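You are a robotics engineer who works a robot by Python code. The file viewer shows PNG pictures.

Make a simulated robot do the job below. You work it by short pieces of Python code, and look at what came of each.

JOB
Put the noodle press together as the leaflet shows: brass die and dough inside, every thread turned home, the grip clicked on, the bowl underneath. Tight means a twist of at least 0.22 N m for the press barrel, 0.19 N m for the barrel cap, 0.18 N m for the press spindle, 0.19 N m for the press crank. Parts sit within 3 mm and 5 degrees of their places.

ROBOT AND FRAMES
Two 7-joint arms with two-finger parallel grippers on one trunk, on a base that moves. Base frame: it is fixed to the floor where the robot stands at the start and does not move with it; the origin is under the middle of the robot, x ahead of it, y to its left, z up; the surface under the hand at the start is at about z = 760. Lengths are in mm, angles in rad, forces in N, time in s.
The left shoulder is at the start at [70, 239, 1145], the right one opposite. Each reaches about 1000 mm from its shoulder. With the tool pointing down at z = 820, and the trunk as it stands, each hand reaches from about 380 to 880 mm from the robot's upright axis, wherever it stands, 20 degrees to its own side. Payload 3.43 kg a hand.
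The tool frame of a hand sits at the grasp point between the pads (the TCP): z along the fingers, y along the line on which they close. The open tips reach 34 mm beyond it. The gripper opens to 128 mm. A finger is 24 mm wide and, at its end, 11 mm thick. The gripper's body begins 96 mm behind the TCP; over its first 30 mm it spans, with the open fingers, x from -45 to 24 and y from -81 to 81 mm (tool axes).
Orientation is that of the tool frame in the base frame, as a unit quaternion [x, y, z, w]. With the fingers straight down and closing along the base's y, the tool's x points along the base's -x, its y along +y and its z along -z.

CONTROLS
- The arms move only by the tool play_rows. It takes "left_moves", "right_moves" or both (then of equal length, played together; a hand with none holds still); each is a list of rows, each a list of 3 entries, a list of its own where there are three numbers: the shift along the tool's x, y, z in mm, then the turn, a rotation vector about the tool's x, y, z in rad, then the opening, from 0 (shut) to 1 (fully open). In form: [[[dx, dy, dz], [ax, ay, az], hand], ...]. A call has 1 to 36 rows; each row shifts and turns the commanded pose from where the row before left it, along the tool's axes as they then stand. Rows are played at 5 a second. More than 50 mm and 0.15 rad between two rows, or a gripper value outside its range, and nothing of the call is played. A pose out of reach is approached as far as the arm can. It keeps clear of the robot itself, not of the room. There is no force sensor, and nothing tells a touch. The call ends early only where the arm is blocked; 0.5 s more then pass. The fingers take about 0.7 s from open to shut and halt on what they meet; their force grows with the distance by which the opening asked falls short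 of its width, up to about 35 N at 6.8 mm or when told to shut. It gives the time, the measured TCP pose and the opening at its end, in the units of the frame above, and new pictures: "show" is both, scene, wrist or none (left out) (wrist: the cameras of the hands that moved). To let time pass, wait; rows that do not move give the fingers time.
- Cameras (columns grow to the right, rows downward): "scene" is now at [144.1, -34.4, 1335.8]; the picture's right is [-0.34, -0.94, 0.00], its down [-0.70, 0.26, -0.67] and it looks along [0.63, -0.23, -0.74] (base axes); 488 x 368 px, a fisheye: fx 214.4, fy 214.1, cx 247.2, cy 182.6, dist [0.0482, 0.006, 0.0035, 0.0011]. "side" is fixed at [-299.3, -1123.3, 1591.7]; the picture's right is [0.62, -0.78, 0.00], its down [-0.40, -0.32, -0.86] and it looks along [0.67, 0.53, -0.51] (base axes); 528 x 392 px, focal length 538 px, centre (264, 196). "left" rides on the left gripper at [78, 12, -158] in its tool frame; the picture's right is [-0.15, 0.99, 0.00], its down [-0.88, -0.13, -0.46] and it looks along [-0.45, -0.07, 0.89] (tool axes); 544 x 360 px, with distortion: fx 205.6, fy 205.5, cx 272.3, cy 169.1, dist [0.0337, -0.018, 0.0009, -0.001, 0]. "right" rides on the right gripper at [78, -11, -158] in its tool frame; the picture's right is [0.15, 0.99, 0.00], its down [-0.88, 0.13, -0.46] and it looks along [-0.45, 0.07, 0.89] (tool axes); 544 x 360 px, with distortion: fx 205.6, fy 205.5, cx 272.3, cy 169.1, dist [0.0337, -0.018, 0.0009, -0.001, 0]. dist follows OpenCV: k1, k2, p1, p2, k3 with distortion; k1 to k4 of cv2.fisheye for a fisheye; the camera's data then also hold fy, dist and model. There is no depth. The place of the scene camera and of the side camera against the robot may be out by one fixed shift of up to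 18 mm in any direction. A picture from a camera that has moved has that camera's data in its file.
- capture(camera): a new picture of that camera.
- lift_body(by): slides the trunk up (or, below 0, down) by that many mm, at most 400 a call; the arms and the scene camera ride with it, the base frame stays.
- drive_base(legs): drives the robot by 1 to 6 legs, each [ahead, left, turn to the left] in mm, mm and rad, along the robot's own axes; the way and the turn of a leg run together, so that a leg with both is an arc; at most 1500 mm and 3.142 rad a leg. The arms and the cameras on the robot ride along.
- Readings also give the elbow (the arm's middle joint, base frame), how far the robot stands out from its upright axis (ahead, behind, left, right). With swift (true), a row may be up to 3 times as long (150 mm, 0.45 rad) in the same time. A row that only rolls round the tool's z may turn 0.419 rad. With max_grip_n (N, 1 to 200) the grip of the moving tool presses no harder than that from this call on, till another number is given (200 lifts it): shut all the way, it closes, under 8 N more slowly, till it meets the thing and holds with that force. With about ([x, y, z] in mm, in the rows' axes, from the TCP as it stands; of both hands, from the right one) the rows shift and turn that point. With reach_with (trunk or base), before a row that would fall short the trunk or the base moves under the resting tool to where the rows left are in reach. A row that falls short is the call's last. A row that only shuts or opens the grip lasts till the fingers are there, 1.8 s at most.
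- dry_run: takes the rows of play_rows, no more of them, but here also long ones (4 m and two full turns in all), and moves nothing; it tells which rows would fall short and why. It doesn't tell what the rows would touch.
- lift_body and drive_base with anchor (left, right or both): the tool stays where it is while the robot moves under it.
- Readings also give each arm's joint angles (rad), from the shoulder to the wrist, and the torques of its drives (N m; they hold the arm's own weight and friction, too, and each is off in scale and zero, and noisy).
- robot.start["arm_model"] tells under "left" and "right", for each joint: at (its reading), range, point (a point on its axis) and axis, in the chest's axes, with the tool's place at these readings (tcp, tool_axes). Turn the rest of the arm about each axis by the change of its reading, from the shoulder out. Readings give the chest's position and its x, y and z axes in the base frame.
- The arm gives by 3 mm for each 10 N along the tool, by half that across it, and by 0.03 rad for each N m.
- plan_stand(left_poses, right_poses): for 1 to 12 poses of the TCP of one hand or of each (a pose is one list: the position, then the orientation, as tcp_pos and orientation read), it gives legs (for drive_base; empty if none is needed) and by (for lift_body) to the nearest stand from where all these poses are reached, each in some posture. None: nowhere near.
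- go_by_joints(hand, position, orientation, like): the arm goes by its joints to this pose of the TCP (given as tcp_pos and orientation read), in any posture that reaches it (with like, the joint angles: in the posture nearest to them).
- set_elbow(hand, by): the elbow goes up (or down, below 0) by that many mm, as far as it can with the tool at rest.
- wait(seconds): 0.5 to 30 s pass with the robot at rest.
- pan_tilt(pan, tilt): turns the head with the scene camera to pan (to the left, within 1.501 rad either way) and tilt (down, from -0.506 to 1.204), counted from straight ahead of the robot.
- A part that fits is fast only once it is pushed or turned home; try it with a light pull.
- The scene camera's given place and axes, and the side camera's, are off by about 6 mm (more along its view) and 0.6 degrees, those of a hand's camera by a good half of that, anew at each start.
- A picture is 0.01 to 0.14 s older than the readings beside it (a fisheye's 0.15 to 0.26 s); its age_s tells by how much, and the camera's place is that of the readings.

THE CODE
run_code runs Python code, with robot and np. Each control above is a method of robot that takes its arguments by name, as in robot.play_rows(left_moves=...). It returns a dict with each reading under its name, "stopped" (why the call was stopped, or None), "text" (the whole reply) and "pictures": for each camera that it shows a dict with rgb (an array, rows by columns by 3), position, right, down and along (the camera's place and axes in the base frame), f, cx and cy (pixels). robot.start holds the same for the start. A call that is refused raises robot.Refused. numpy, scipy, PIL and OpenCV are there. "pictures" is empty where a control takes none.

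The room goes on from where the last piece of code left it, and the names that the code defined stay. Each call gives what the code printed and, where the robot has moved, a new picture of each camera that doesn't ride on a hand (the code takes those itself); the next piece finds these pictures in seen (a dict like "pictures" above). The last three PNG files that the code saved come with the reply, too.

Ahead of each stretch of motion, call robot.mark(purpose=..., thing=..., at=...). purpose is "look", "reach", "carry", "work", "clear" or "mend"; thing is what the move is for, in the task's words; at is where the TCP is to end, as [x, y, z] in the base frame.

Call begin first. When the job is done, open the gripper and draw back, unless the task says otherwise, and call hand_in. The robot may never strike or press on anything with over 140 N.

Request:
begin()

```text
The code runs in /workdir/runs/start0.
time_s: 0.0
left_tcp_pos: [589.1, 57.1, 1057.6]
left_orientation: [0.0, 1.0, 0.001, -0.001]
left_width: 127.8
left_joint angles: [1.719, 0.374, -1.374, 1.665, -1.407, 1.805, -1.817]
left_joint torques: [26.6, -0.8, 8.71, 0.2, 0.11, -0.22, -0.34]
left_elbow: [476.8, 365.8, 1213.5]
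right_tcp_pos: [442.9, -408.1, 1081.2]
right_orientation: [0.0, 1.0, 0.001, -0.001]
right_width: 128.2
right_joint angles: [-0.225, 2.19, 0.325, 2.112, 2.121, -1.311, 0.641]
right_joint torques: [11.83, 16.08, 7.32, -6.53, -0.11, 0.19, -0.19]
right_elbow: [160.6, -580.0, 1389.0]
trunk travel left (down, up): [-625.0, 315.0]
robot x, y, heading: [-1.0, -2.1, 0.0]
stands out: [638.0, 299.0, 437.0, 673.0]
chest position: [3.7, -2.4, 1144.4]
chest axes: [[1.0, 0.0, -0.0036], [0.0, 1.0, 0.0012], [0.0036, -0.0012, 1.0]]
head pan, tilt: [-0.351, 0.834]
at 0 s; pictures: scene, side
```

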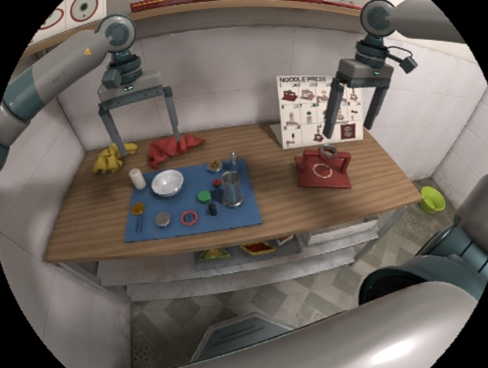

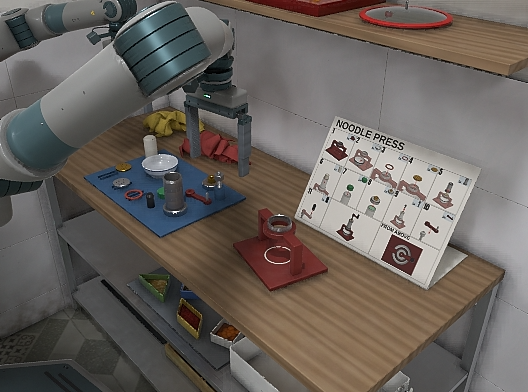

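```python
from PIL import Image
import cv2, os, json
print(robot.start.keys())
print(robot.start['arm_model'])
def save(p,name,scale=1,crop=None):
    im=Image.fromarray(p['rgb'])
    if crop: im=im.crop(crop)
    if scale!=1: im=im.resize((int(im.width*scale),int(im.height*scale)),Image.LANCZOS)
    im.save(name)
P={}
for c in ['scene','side','left','right']:
    r=robot.capture(camera=c)
    P[c]=r['pictures'][c]
    print(c,{k:v for k,v in P[c].items() if k!='rgb'})
save(P['left'],'left.png',2);save(P['right'],'right.png',2)
save(P['side'],'side.png',4,(280,100,500,300))
```

```text
dict_keys(['stopped', 'text', 'time_s', 'left_tcp_pos', 'left_orientation', 'left_width', 'left_joint angles', 'left_joint torques', 'left_elbow', 'right_tcp_pos', 'right_orientation', 'right_width', 'right_joint angles', 'right_joint torques', 'right_elbow', 'trunk travel left (down, up)', 'robot x, y, heading', 'stands out', 'chest position', 'chest axes', 'head pan, tilt', 'pictures', 'arm_model'])
{'left': {'at': [1.71967, 0.37402, -1.37323, 1.66522, -1.40708, 1.80537, -1.81706], 'range': [[-1.15192, 2.96706], [-0.40143, 2.56563], [-2.56563, 2.56563], [0.03491, 2.51327], [-2.86234, 2.86234], [-2.00713, 2.00713], [-3.00197, 3.00197]], 'point': [[65.9, 164.7, 0.4], [65.9, 240.9, 0.3], [184.1, 287.8, 18.4], [470.6, 367.7, 68.8], [526.9, 275.2, 99.5], [581.0, 59.4, 153.4], [581.3, 59.3, 98.4]], 'axis': [[0.0, -1.0, 0.0012], [-0.1519, 0.0012, 0.9884], [-0.9201, -0.3655, -0.141], [0.2199, -0.1839, -0.958], [-0.2361, 0.9428, -0.2352], [0.9697, 0.2442, 0.0056], [-0.0061, 0.0014, 1.0]], 'slides': [False, False, False, False, False, False, False], 'tcp': [582.4, 59.1, -82.6], 'tool_axes': [[-1.0, -0.0004, -0.0061], [-0.0004, 1.0, -0.0014], [0.0061, -0.0014, -1.0]]}, 'right': {'at': [-0.22515, 2.19004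, 0.32463, 2.11202, 2.12058, -1.31004, 0.64123], 'range': [[-1.15192, 2.96706], [-0.40143, 2.56563], [-2.56563, 2.56563], [0.03491, 2.51327], [-2.86234, 2.86234], [-2.00713, 2.00713], [-3.00197, 3.00197]], 'point': [[65.9, -161.9, 0.8], [65.9, -238.0, 0.9], [82.3, -342.6, 73.8], [152.6, -580.5, 245.4], [256.2, -537.9, 234.7], [433.7, -405.6, 176.6], [434.0, -405.7, 121.6]], 'axis': [[0.0, -1.0, 0.0012], [-0.9755, 0.0003, 0.2198], [0.1276, -0.8136, 0.5673], [-0.1416, 0.5512, 0.8223], [0.7756, 0.5779, -0.2538], [0.5985, -0.8011, 0.0047], [0.0061, -0.0013, -1.0]], 'slides': [False, False, False, False, False, False, False], 'tcp': [435.2, -405.9, -59.4], 'tool_axes': [[-1.0, -0.0004, -0.0061], [-0.0004, 1.0, -0.0013], [0.0061, -0.0013, -1.0]]}}
scene {'position': array([ 144.1,  -34.4, 1335.8]), 'right': array([-3.437e-01, -9.391e-01,  1.000e-04]), 'down': array([-0.698 ,  0.2554, -0.669 ]), 'along': array([ 0.6282, -0.23  , -0.7433]), 'f': 214.4, 'cx': 247.2, 'cy': 182.6, 'fy': 214.1, 'dist': array([0.0482, 0.006 , 0.0035, 0.0011]), 'model': 'fisheye', 'age_s': 0.231}
side {'position': array([ -299.3, -1123.3,  1591.7]), 'right': array([ 0.6198, -0.7848,  0.    ]), 'down': array([-0.4018, -0.3173, -0.859 ]), 'along': array([ 0.6741,  0.5324, -0.512 ]), 'f': 538.5, 'cx': 264.0, 'cy': 196.0, 'age_s': 0.098}
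left {'position': array([ 511.2,   67.1, 1216.4]), 'right': array([0.147 , 0.9892, 0.0011]), 'down': array([ 0.881 , -0.1314,  0.4546]), 'along': array([ 0.4498, -0.0658, -0.8907]), 'f': 205.6, 'cx': 272.3, 'cy': 169.1, 'fy': 205.5, 'dist': array([ 0.0337, -0.018 ,  0.0009, -0.001 ,  0.    ]), 'model': 'radial', 'age_s': 0.024}
right {'position': array([ 365.8, -418.4, 1239.2]), 'right': array([-1.455e-01,  9.894e-01,  5.000e-04]), 'down': array([0.8807, 0.1293, 0.4557]), 'along': array([ 0.4508,  0.0667, -0.8901]), 'f': 205.6, 'cx': 272.3, 'cy': 169.1, 'fy': 205.5, 'dist': array([ 0.0337, -0.018 ,  0.0009, -0.001 ,  0.    ]), 'model': 'radial', 'age_s': 0.027}
at 0 s; pictures: left.png, right.png, side.png
```

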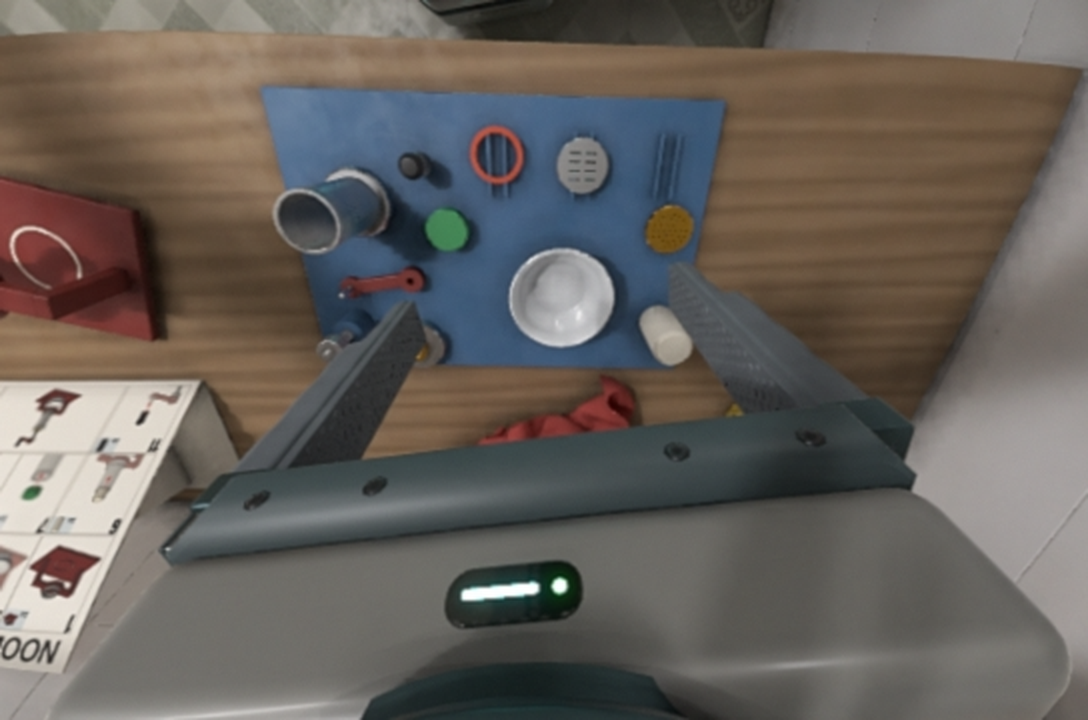

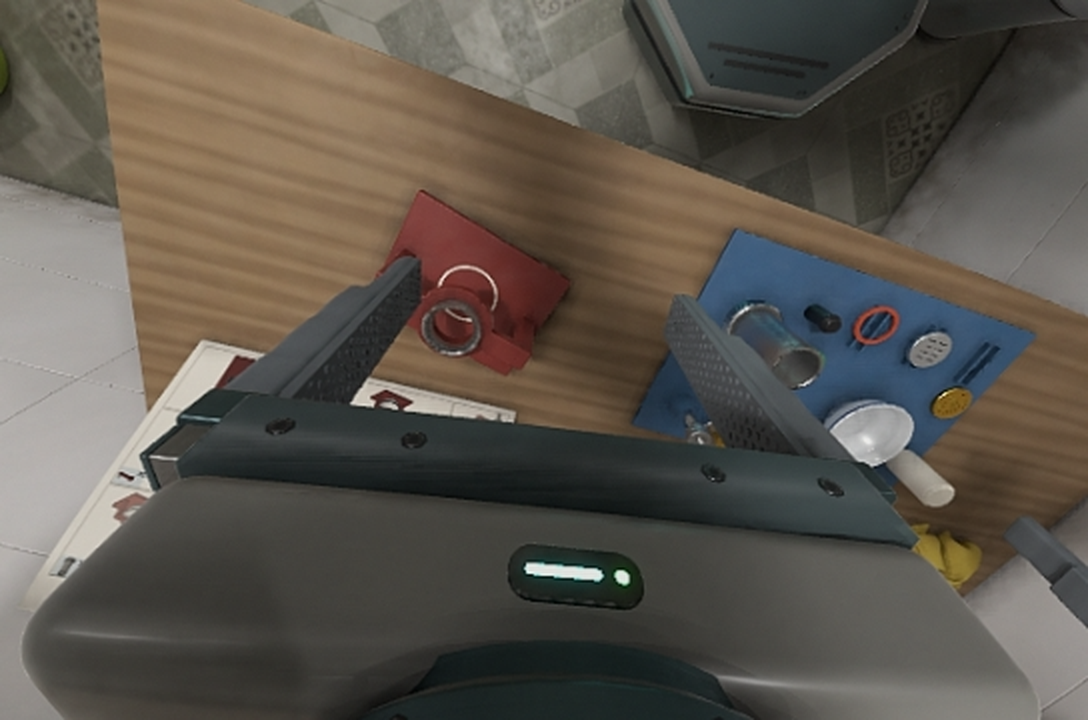

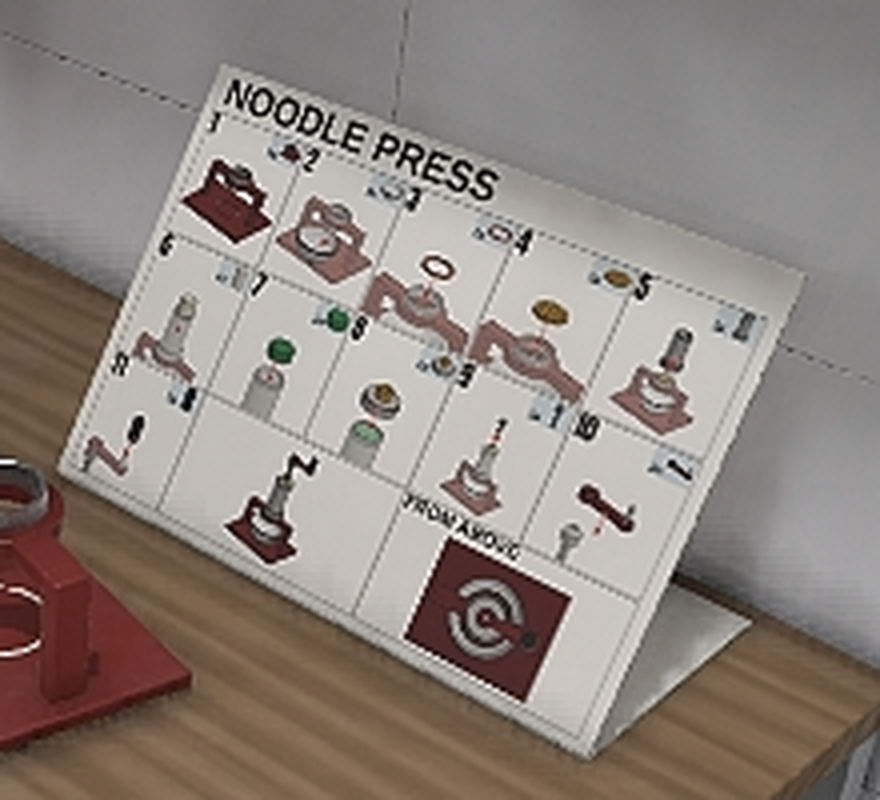

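```python
from scipy.spatial.transform import Rotation as Rot
from scipy.optimize import least_squares
def Rc(p):
    R=np.array([p['right'],p['down'],p['along']],float)
    u,s,vt=np.linalg.svd(R); return u@vt
def Kof(p): return np.array([[p['f'],0,p['cx']],[0,p.get('fy',p['f']),p['cy']],[0,0,1.]])
def proj(p,X):
    X=np.atleast_2d(np.array(X,float)); c=(X-p['position'])@Rc(p).T
    m=p.get('model')
    if m=='fisheye':
        r=np.hypot(c[:,0],c[:,1]); th=np.arctan2(r,c[:,2]); k=p['dist']
        td=th*(1+k[0]*th**2+k[1]*th**4+k[2]*th**6+k[3]*th**8)
        x=c[:,0]/np.maximum(r,1e-9)*td; y=c[:,1]/np.maximum(r,1e-9)*td
    else:
        x=c[:,0]/c[:,2]; y=c[:,1]/c[:,2]
        if m=='radial':
            k1,k2,p1,p2,k3=p['dist']; r2=x*x+y*y; g=1+k1*r2+k2*r2**2+k3*r2**3
            x,y=x*g+2*p1*x*y+p2*(r2+2*x*x), y*g+p1*(r2+2*y*y)+2*p2*x*y
    return np.stack([p['f']*x+p['cx'],p.get('fy',p['f'])*y+p['cy']],1)
def ray(p,uv):
    uv=np.atleast_2d(np.array(uv,float)); m=p.get('model')
    if m=='fisheye':
        x=(uv[:,0]-p['cx'])/p['f']; y=(uv[:,1]-p['cy'])/p['fy']; td=np.hypot(x,y); th=td.copy(); k=p['dist']
        for i in range(30): th=td/(1+k[0]*th**2+k[1]*th**4+k[2]*th**6+k[3]*th**8)
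        c=np.stack([np.sin(th)*x/np.maximum(td,1e-9),np.sin(th)*y/np.maximum(td,1e-9),np.cos(th)],1)
    elif m=='radial':
        n=cv2.undistortPointsIter(uv.reshape(-1,1,2),Kof(p),np.array(p['dist'],float),None,None,(cv2.TERM_CRITERIA_COUNT|cv2.TERM_CRITERIA_EPS,50,1e-9)).reshape(-1,2)
        c=np.c_[n,np.ones(len(n))]
    else:
        c=np.c_[(uv[:,0]-p['cx'])/p['f'],(uv[:,1]-p['cy'])/p['f'],np.ones(len(uv))]
    d=c@Rc(p); return d/np.linalg.norm(d,axis=1,keepdims=True)
def onz(p,uv,z):
    d=ray(p,uv); t=(z-p['position'][2])/d[:,2]; return np.squeeze(p['position']+d*t[:,None])
def tri(obs):
    A=np.zeros((3,3));b=np.zeros(3)
    for p,uv in obs:
        d=ray(p,uv)[0]; M=np.eye(3)-np.outer(d,d); A+=M; b+=M@p['position']
    X=np.linalg.solve(A,b)
    return X,[np.round(proj(p,X)[0]-uv,1) for p,uv in obs]
def zoom(p,name,box,s,grid=10,pts=None,interp=cv2.INTER_CUBIC,gain=1.0):
    x0,y0,x1,y1=box
    M=np.array([[s,0,-x0*s],[0,s,-y0*s]],float)
    im=cv2.warpAffine(p['rgb'],M,(int((x1-x0)*s),int((y1-y0)*s)),flags=interp)
    if gain!=1: im=np.clip(im.astype(float)*gain,0,255).astype(np.uint8)
    im=np.ascontiguousarray(im)
    if grid:
        for x in range(int(np.ceil(x0/grid)*grid),int(x1),grid):
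            cv2.line(im,(int((x-x0)*s),0),(int((x-x0)*s),8),(255,255,0),1); cv2.putText(im,str(x),(int((x-x0)*s)-10,20),0,0.35,(255,255,0),1)
        for y in range(int(np.ceil(y0/grid)*grid),int(y1),grid):
            cv2.line(im,(0,int((y-y0)*s)),(8,int((y-y0)*s)),(255,255,0),1); cv2.putText(im,str(y),(10,int((y-y0)*s)+4),0,0.35,(255,255,0),1)
    if pts is not None:
        for q in np.atleast_2d(pts):
            cv2.circle(im,(int(round((q[0]-x0)*s)),int(round((q[1]-y0)*s))),1,(0,255,255),-1)
    if name: Image.fromarray(im).save(name)
    return im
zoom(P['left'],'a.png',(120,30,380,200),5)
zoom(P['side'],'b.png',(70,120,260,250),7)
zoom(P['scene'],'c.png',(100,130,280,250),7)
```

```text
at 0 s; pictures: a.png, b.png, c.png
```

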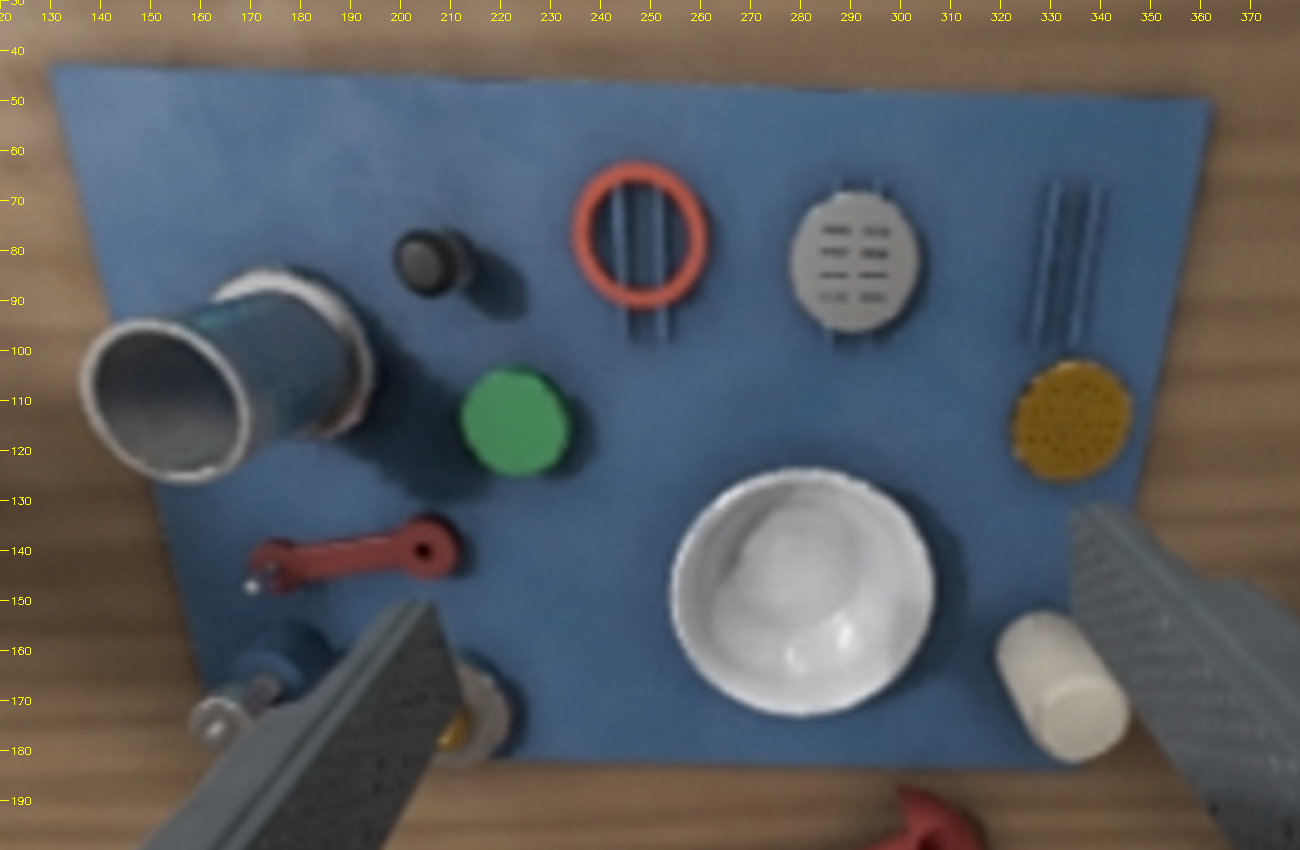

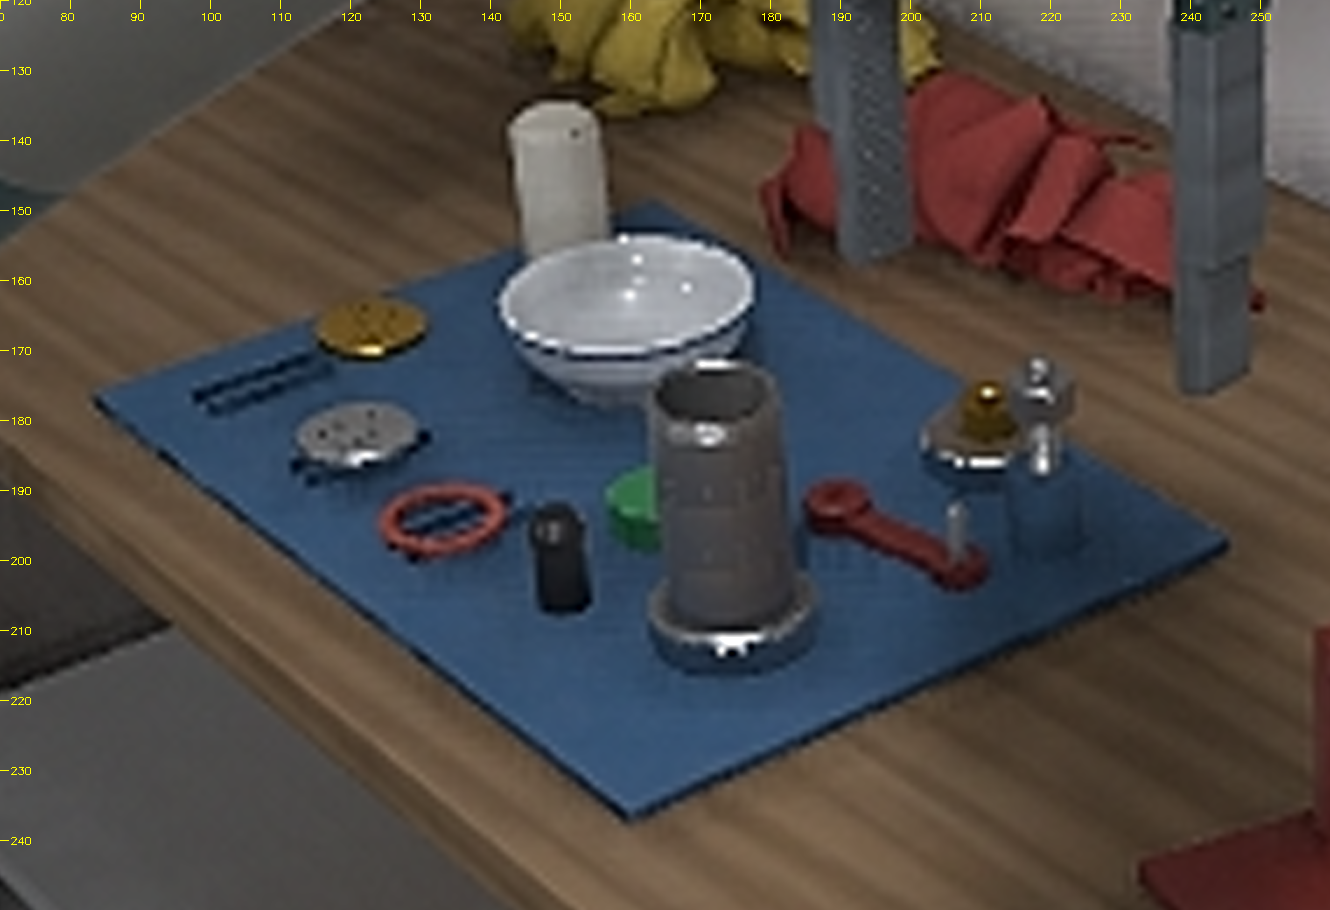

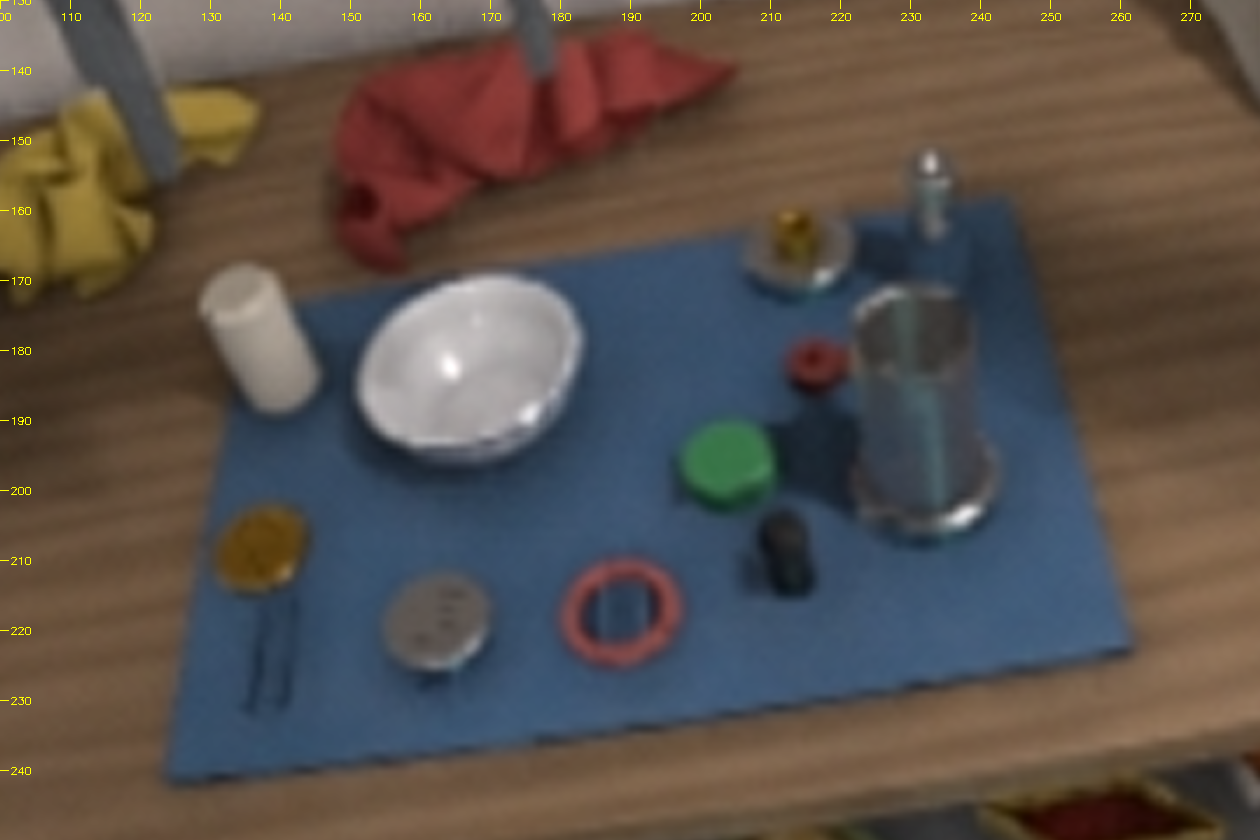

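```python
zoom(P['right'],'a.png',(170,80,310,200),8)
zoom(P['side'],'b.png',(220,190,340,300),9)
zoom(P['right'],'c.png',(300,100,530,270),5.5)
```

```text
at 0 s; pictures: a.png, b.png, c.png
```

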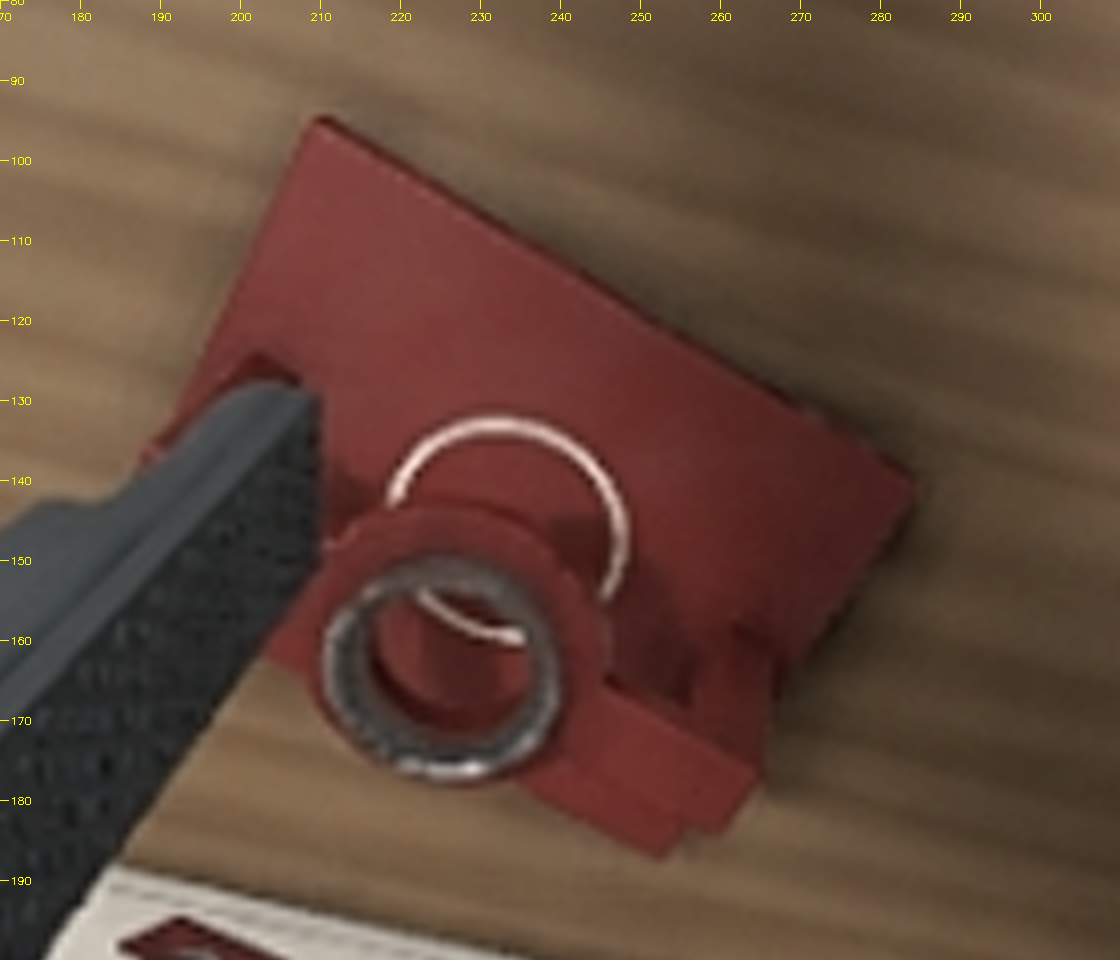

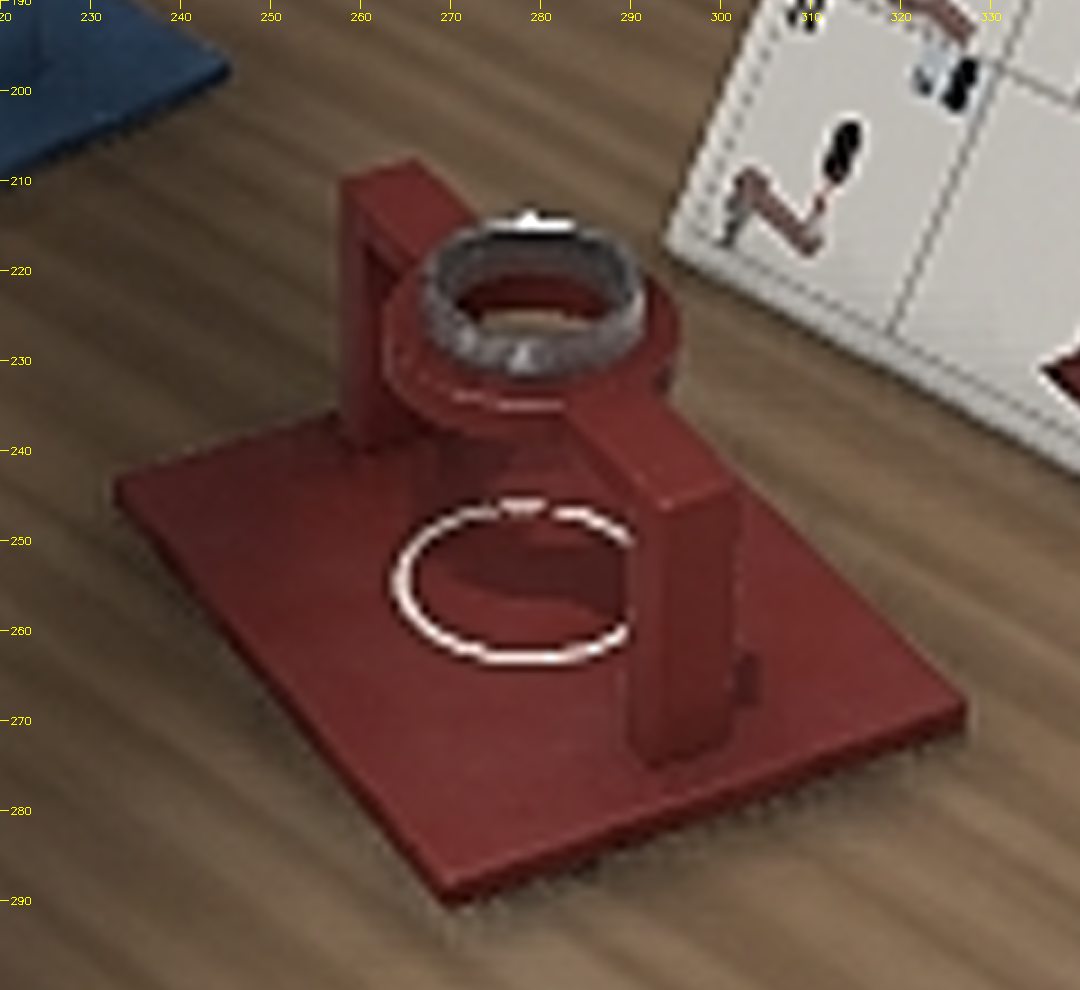

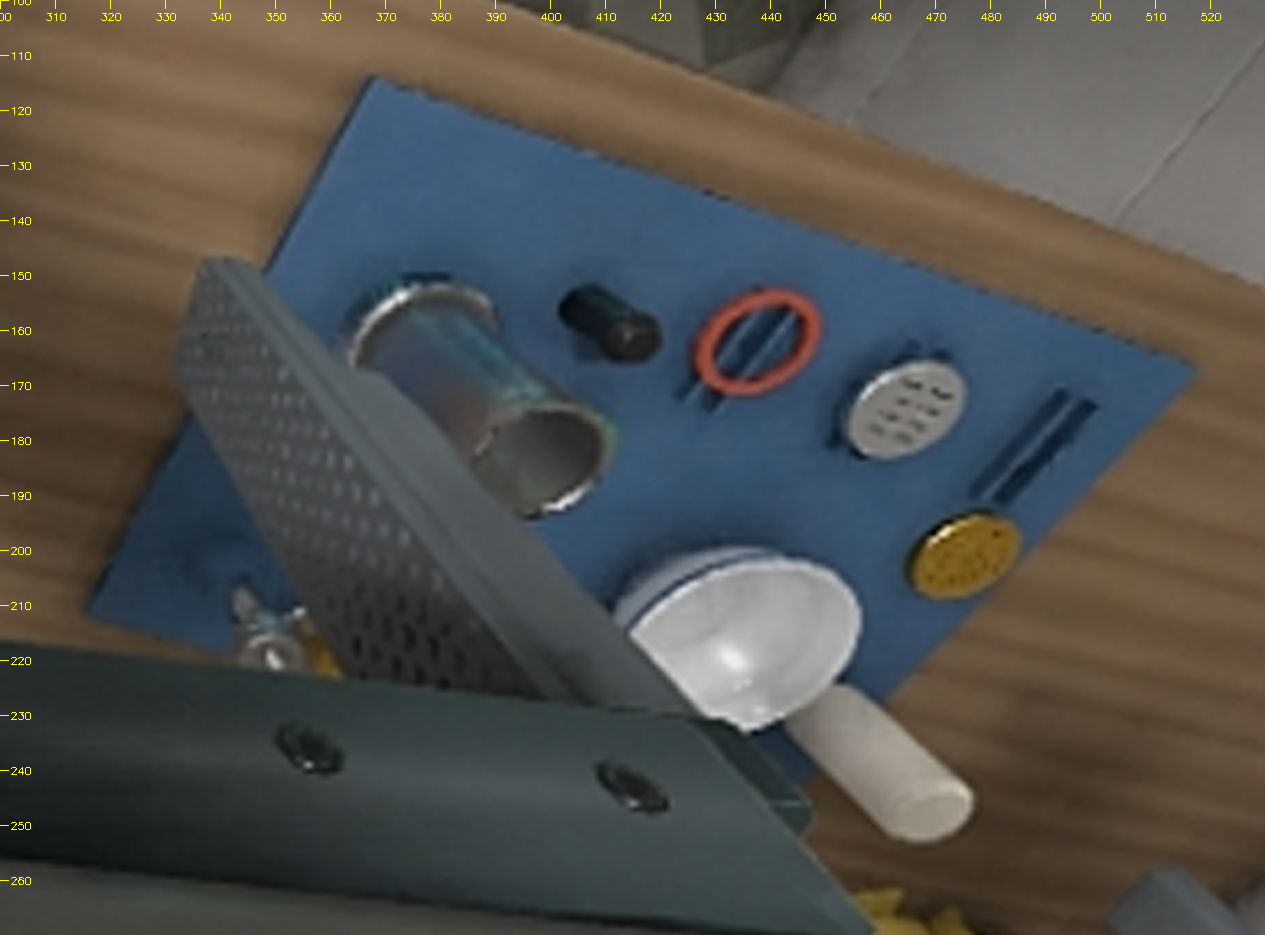

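```python
zoom(P['scene'],'a.png',(265,65,375,195),8)
zoom(P['left'],'b.png',(0,80,130,340),4)
# rectified leaflet from the side camera
src=np.float32([[280+222/4,100+65/4],[280+803/4,100+272/4],[280+590/4,100+757/4],[280+57/4,100+470/4]])
dst=np.float32([[0,0],[1300,0],[1300,1000],[0,1000]])
H=cv2.getPerspectiveTransform(src,dst)
Image.fromarray(cv2.warpPerspective(P['side']['rgb'],H,(1300,1000),flags=cv2.INTER_LANCZOS4)).save('c.png')
```

```text
at 0 s; pictures: a.png, b.png, c.png
```

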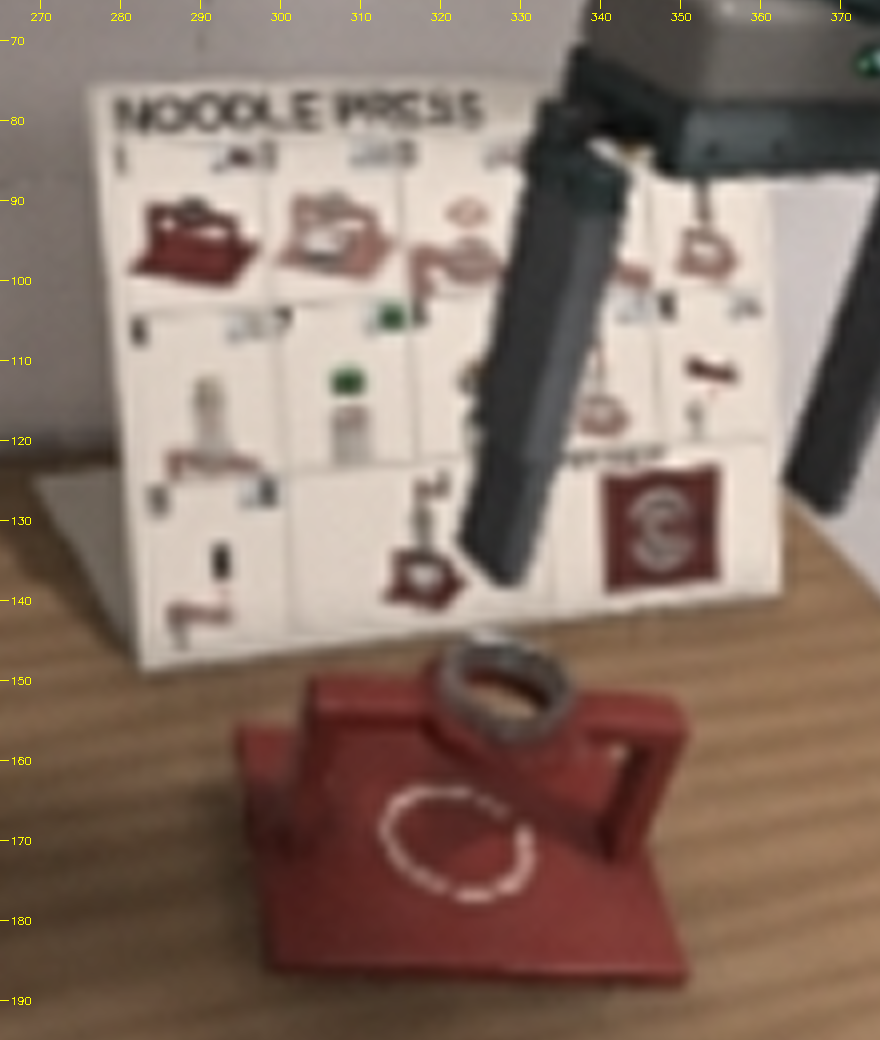

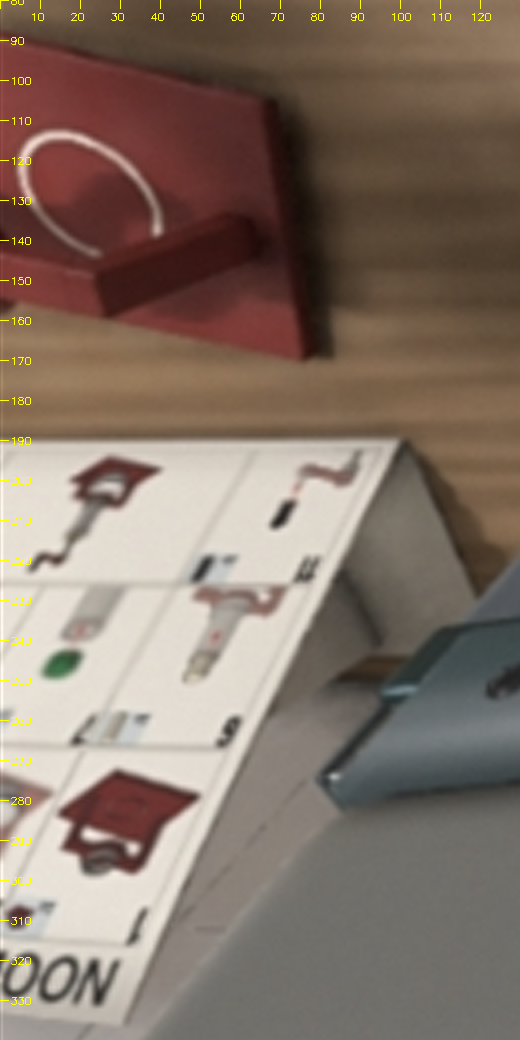

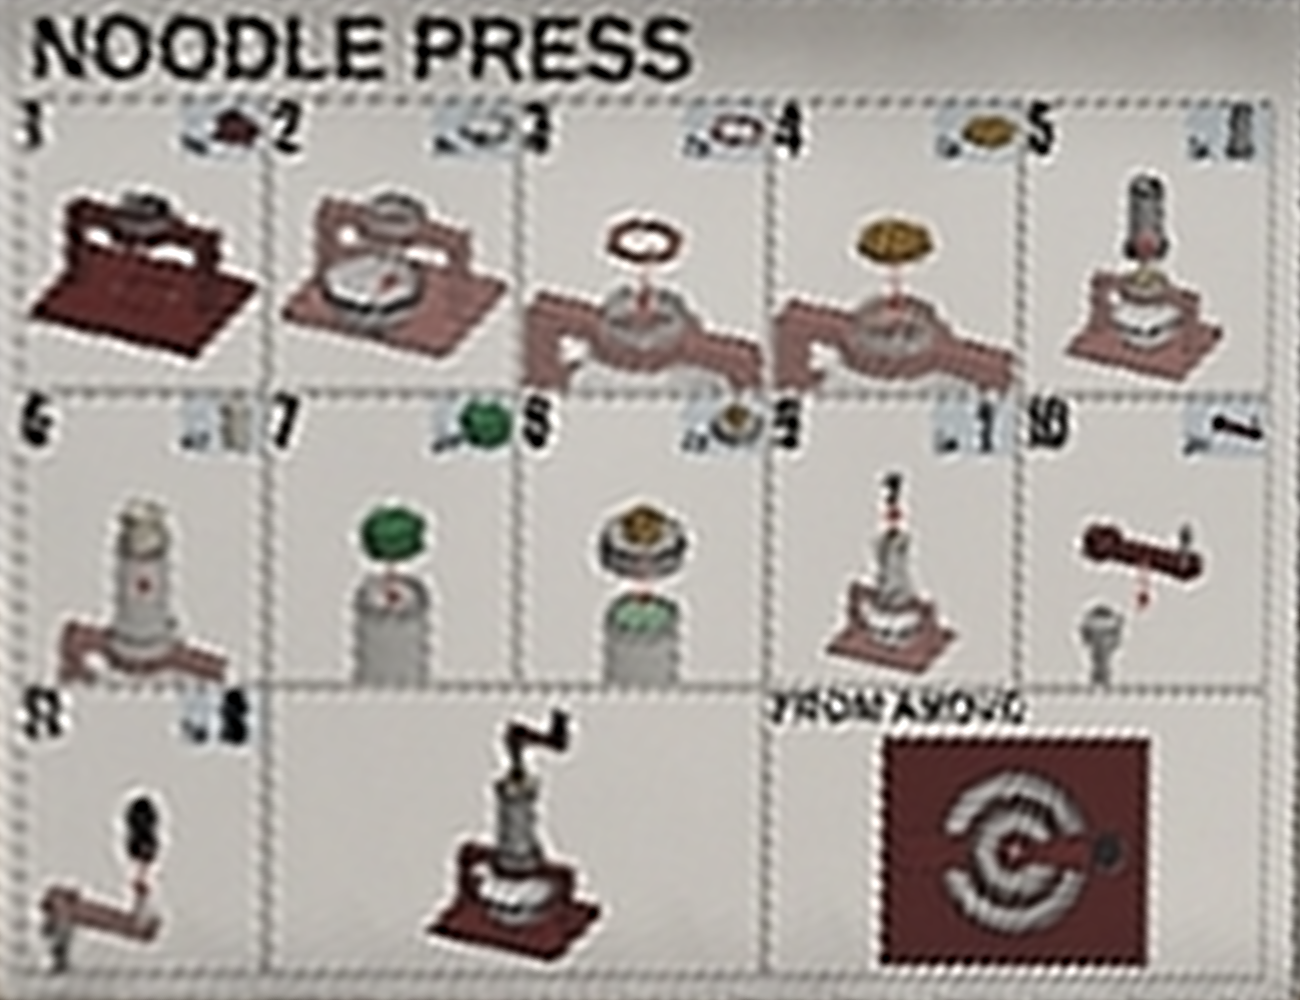

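```python
F={
'A':dict(left=(130.5,43),side=(160,236.3),scene=(261.7,222.5),right=(367.5,113.7)),
'B':dict(left=(362.3,49.8),side=(83.5,176.6),scene=(123.8,240.8),right=(517.3,167)),
'D':dict(side=(245.3,197.3),scene=(244.5,158.5),right=(315.7,211)),
'S1':dict(right=(209.5,95.3),side=(270,288.3),scene=(350.7,186.3)),
'S2':dict(right=(284.3,140.5),side=(232.7,243.7),scene=(298.3,185.3),left=(67.5,104.8)),
'S3':dict(right=(252.8,187.2),scene=(294.3,155.6),left=(76.5,169.5)),
'gasket':dict(left=(247.9,77),side=(133.4,194),scene=(188.7,217.3),right=(437.6,162)),
'gdie':dict(left=(290.8,82.3),side=(121,181.7),scene=(162.4,218.4),right=(465,174.6)),
'die':dict(left=(334.3,114.2),side=(123,166.2),scene=(137.4,208),right=(475.6,201)),
'green':dict(left=(222.8,114.6),scene=(203.8,195.3)),
'barreltop':dict(left=(153,110.3),side=(172,176.6),scene=(230.2,177.5),right=(398.3,183.8)),
'bowlrim':dict(left=(280.4,148.5),side=(159.5,161.7),scene=(167.1,181.6)),
'doughtop':dict(left=(336.4,173.5),side=(149,138),scene=(134,171.4),right=(469.7,246.8)),
'griptop':dict(left=(204.3,82.8),side=(149.3,194),scene=(211.8,205.6),right=(415.5,162)),
'ring':dict(right=(233.2,146.2),side=(278.5,254.6),scene=(322.1,170.3)),
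'neck':dict(right=(225.2,163.7),side=(279.3,222),scene=(328.4,150.8)),
'crankhub':dict(left=(204.6,140),side=(189.6,190.8),scene=(216.3,181)),
'crankpin':dict(left=(170.3,147),side=(206.7,192)),
'spintop':dict(left=(162.5,175.4),side=(218.3,172),scene=(232.8,152.5),right=(350,220)),
'captop':dict(side=(211,175.7),scene=(213.4,161.5)),
}
def corr(p,d):
    q=dict(p); R=Rot.from_rotvec(d[3:]).as_matrix()
    R0=Rc(p); R1=R@R0   # rotation in camera axes
    q['position']=np.array(p['position'])+R0.T@d[:3]; q['right'],q['down'],q['along']=R1
    return q
names=list(F); cams=['left','right','scene','side']
X0=np.array([tri([(P[c],uv) for c,uv in F[n].items()])[0] for n in names])
sig={'left':(3,0.006),'right':(3,0.006),'scene':(10,0.011),'side':(10,0.011)}
def res(v):
    D=v[:24].reshape(4,6); X=v[24:].reshape(-1,3); r=[]
    Q={c:corr(P[c],D[i]) for i,c in enumerate(cams)}
    for i,c in enumerate(cams): r+=list(D[i,:3]/sig[c][0])+list(D[i,3:]/sig[c][1])
    for n,x in zip(names,X):
        for c,uv in F[n].items(): r+=list((proj(Q[c],x)[0]-uv)/0.4)
    ix=names.index
    r+=[(X[ix('A'),2]-X[ix('B'),2])/0.3,(X[ix('A'),2]-X[ix('D'),2])/0.3,(X[ix('S1'),2]-X[ix('S2'),2])/0.3,(X[ix('S1'),2]-X[ix('S3'),2])/0.3,(X[ix('S1'),2]-X[ix('ring'),2])/0.5]
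    return np.array(r)
s=least_squares(res,np.r_[np.zeros(24),X0.ravel()],loss='soft_l1',x_scale='jac')
D=s.x[:24].reshape(4,6); X=s.x[24:].reshape(-1,3)
np.set_printoptions(suppress=True,precision=3,linewidth=150)
print(D)
Q={c:corr(P[c],D[i]) for i,c in enumerate(cams)}
for n,x in zip(names,X): print(n,x.round(1),{c:(proj(Q[c],x)[0]-uv).round(1).tolist() for c,uv in F[n].items()})
W=dict(zip(names,X))
```

```text
[[ 1.252 -0.337 -0.508 -0.005  0.001  0.004]
 [-1.986  0.989 -0.788  0.001  0.    -0.002]
 [ 2.309 11.18   3.866  0.01   0.001 -0.007]
 [-4.522  6.431  8.244  0.006 -0.001 -0.003]]
A [ 437.8 -189.4  762.1] {'left': [-0.0, -0.1], 'side': [-0.0, 0.1], 'scene': [-0.1, -0.0], 'right': [-0.0, 0.2]}
B [511.3 240.7 762.1] {'left': [0.1, 0.2], 'side': [0.2, -0.1], 'scene': [0.2, 0.4], 'right': [0.1, -0.2]}
D [ 727.  -239.1  762. ] {'side': [0.0, -0.0], 'scene': [0.1, -0.1], 'right': [0.1, -0.0]}
S1 [ 447.7 -545.7  768.6] {'right': [-0.2, -0.1], 'side': [0.0, -0.2], 'scene': [-0.3, 0.7]}
S2 [ 525.1 -365.7  768.5] {'right': [0.7, -0.0], 'side': [-0.1, -0.3], 'scene': [0.3, -0.0], 'left': [-0.4, 0.3]}
S3 [ 667.7 -429.4  768.7] {'right': [-0.1, -0.1], 'scene': [0.4, -0.1], 'left': [0.4, -0.1]}
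gasket [524.8  17.4 774. ] {'left': [0.0, -0.0], 'side': [0.0, 0.0], 'scene': [-0.0, -0.1], 'right': [0.0, 0.0]}
gdie [546.1  99.5 777.6] {'left': [0.1, -0.0], 'side': [-0.1, -0.1], 'scene': [0.0, -0.2], 'right': [-0.1, -0.2]}
die [622.8 185.5 769.2] {'left': [-0.0, -0.0], 'side': [0.0, 0.2], 'scene': [-0.0, -0.1], 'right': [0.1, 0.0]}
green [587.2 -47.6 781.3] {'left': [0.1, -0.0], 'scene': [0.1, -0.1]}
barreltop [ 548.5 -132.   874.4] {'left': [0.1, -0.1], 'side': [-0.2, -0.5], 'scene': [-0.1, -0.3], 'right': [-0.4, -0.2]}
bowlrim [670.2  61.7 805.3] {'left': [-0.1, 0.1], 'side': [-0.3, 0.3], 'scene': [-0.2, -0.2]}
doughtop [729.2 170.9 836.6] {'left': [-0.1, -0.2], 'side': [-0.0, -0.6], 'scene': [-0.2, 0.5], 'right': [-0.3, 0.4]}
griptop [522.1 -60.6 803.8] {'left': [0.0, -0.2], 'side': [0.3, 0.1], 'scene': [-0.1, -0.1], 'right': [0.1, 0.0]}
ring [ 557.7 -487.8  768.9] {'right': [0.1, 0.0], 'side': [0.2, 0.5], 'scene': [-0.3, 0.1]}
neck [ 557.9 -487.7  866.8] {'right': [-0.0, 0.0], 'side': [-0.1, 0.1], 'scene': [-0.0, -0.2]}
crankhub [ 636.4 -102.7  777.3] {'left': [0.0, -0.1], 'side': [0.2, -0.2], 'scene': [0.0, 0.1]}
crankpin [ 636.  -172.1  797.8] {'left': [-0.0, 0.1], 'side': [-0.1, 0.1]}
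spintop [ 678.1 -181.6  847.2] {'left': [-0.0, 0.3], 'side': [-0.1, 0.3], 'scene': [0.5, 0.4], 'right': [0.2, 0.2]}
captop [ 716.  -114.6  796.7] {'side': [-0.0, 0.0], 'scene': [-0.0, -0.0]}
at 0 s; pictures: none, as the robot has not moved
```

```python
def ortho(p,c,half,s,z=None,grid=10,circ=None,gain=1.0,halfy=None):
    # top view: picture up = +x, picture left = +y
    c=np.array(c,float); z=c[2] if z is None else z
    hy=halfy or half
    n=int(2*half*s); m=int(2*hy*s); ii,jj=np.mgrid[0:n,0:m]
    X=np.stack([c[0]+half-ii/s,c[1]+hy-jj/s,np.full(ii.shape,z)],-1).reshape(-1,3)
    uv=proj(p,X).astype(np.float32).reshape(n,m,2)
    im=cv2.remap(p['rgb'],uv[...,0],uv[...,1],cv2.INTER_CUBIC)
    if gain!=1: im=np.clip(im.astype(float)*gain,0,255).astype(np.uint8)
    im=np.ascontiguousarray(im)
    if grid:
        for k in range(-int(half//grid),int(half//grid)+1):
            t=int(round((half-k*grid)*s)); cv2.line(im,(0,t),(7,t),(255,255,0),1); cv2.putText(im,str(k*grid),(8,t+4),0,0.33,(255,255,0),1)
        for k in range(-int(hy//grid),int(hy//grid)+1):
            t=int(round((hy-k*grid)*s)); cv2.line(im,(t,0),(t,7),(255,255,0),1); cv2.putText(im,str(k*grid),(t-8,18),0,0.33,(255,255,0),1)
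    cv2.drawMarker(im,(int(hy*s),int(half*s)),(0,255,255),cv2.MARKER_CROSS,8,1)
    for r in (circ or []):
        for a in np.arange(0,360,6):
            im[int(np.clip(round((half+r*np.cos(np.radians(a)))*s),0,n-1)),int(np.clip(round((hy+r*np.sin(np.radians(a)))*s),0,m-1))]=(0,255,255)
    return im
def elev(p,c,half,z0,z1,s,grid=10,gain=1.0):
    # vertical plane through c that faces the camera
    c=np.array(c,float); d=c[:2]-p['position'][:2]; d/=np.linalg.norm(d); u=np.array([d[1],-d[0]])
    n=int((z1-z0)*s); m=int(2*half*s); ii,jj=np.mgrid[0:n,0:m]; t=jj/s-half
    X=np.stack([c[0]+u[0]*t,c[1]+u[1]*t,z1-ii/s],-1).reshape(-1,3)
    uv=proj(p,X).astype(np.float32).reshape(n,m,2)
    im=cv2.remap(p['rgb'],uv[...,0],uv[...,1],cv2.INTER_CUBIC)
    if gain!=1: im=np.clip(im.astype(float)*gain,0,255).astype(np.uint8)
    im=np.ascontiguousarray(im)
    for z in range(int(np.ceil(z0/grid)*grid),int(z1),grid):
        t=int((z1-z)*s); cv2.line(im,(0,t),(7,t),(255,255,0),1); cv2.putText(im,str(z),(8,t+4),0,0.33,(255,255,0),1)
    for k in range(-int(half//grid),int(half//grid)+1):
        t=int((half+k*grid)*s); cv2.line(im,(t,0),(t,7),(255,255,0),1); cv2.putText(im,str(k*grid),(t-8,18),0,0.33,(255,255,0),1)
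    return im
def tile(ims,name,cols=3):
    h=max(i.shape[0] for i in ims); w=max(i.shape[1] for i in ims); rows=-(-len(ims)//cols)
    o=np.zeros((rows*(h+4),cols*(w+4),3),np.uint8)
    for k,i in enumerate(ims): y=(k//cols)*(h+4); x=(k%cols)*(w+4); o[y:y+i.shape[0],x:x+i.shape[1]]=i
    Image.fromarray(o).save(name)
tile([ortho(Q['left'],W[n],40,5) for n in ['gasket','gdie','die','green','barreltop','doughtop']]+[ortho(Q['right'],W['neck'],50,4),ortho(Q['left'],W['bowlrim'],66,3),ortho(Q['right'],W['ring'],50,4)],'a.png')
tile([elev(Q['side'],W[n],45,740,900,4,gain=1.4) for n in ['barreltop','spintop','captop','griptop','doughtop','crankhub']],'b.png')
tile([elev(Q['side'],W['neck'],110,720,900,4,gain=1.4),elev(Q['side'],W['bowlrim'],70,730,850,4),ortho(Q['right'],W['ring'],130,3),ortho(Q['right'],W['neck'],130,3,z=856)],'c.png',2)
```

```text
at 0 s; pictures: a.png, b.png, c.png
```

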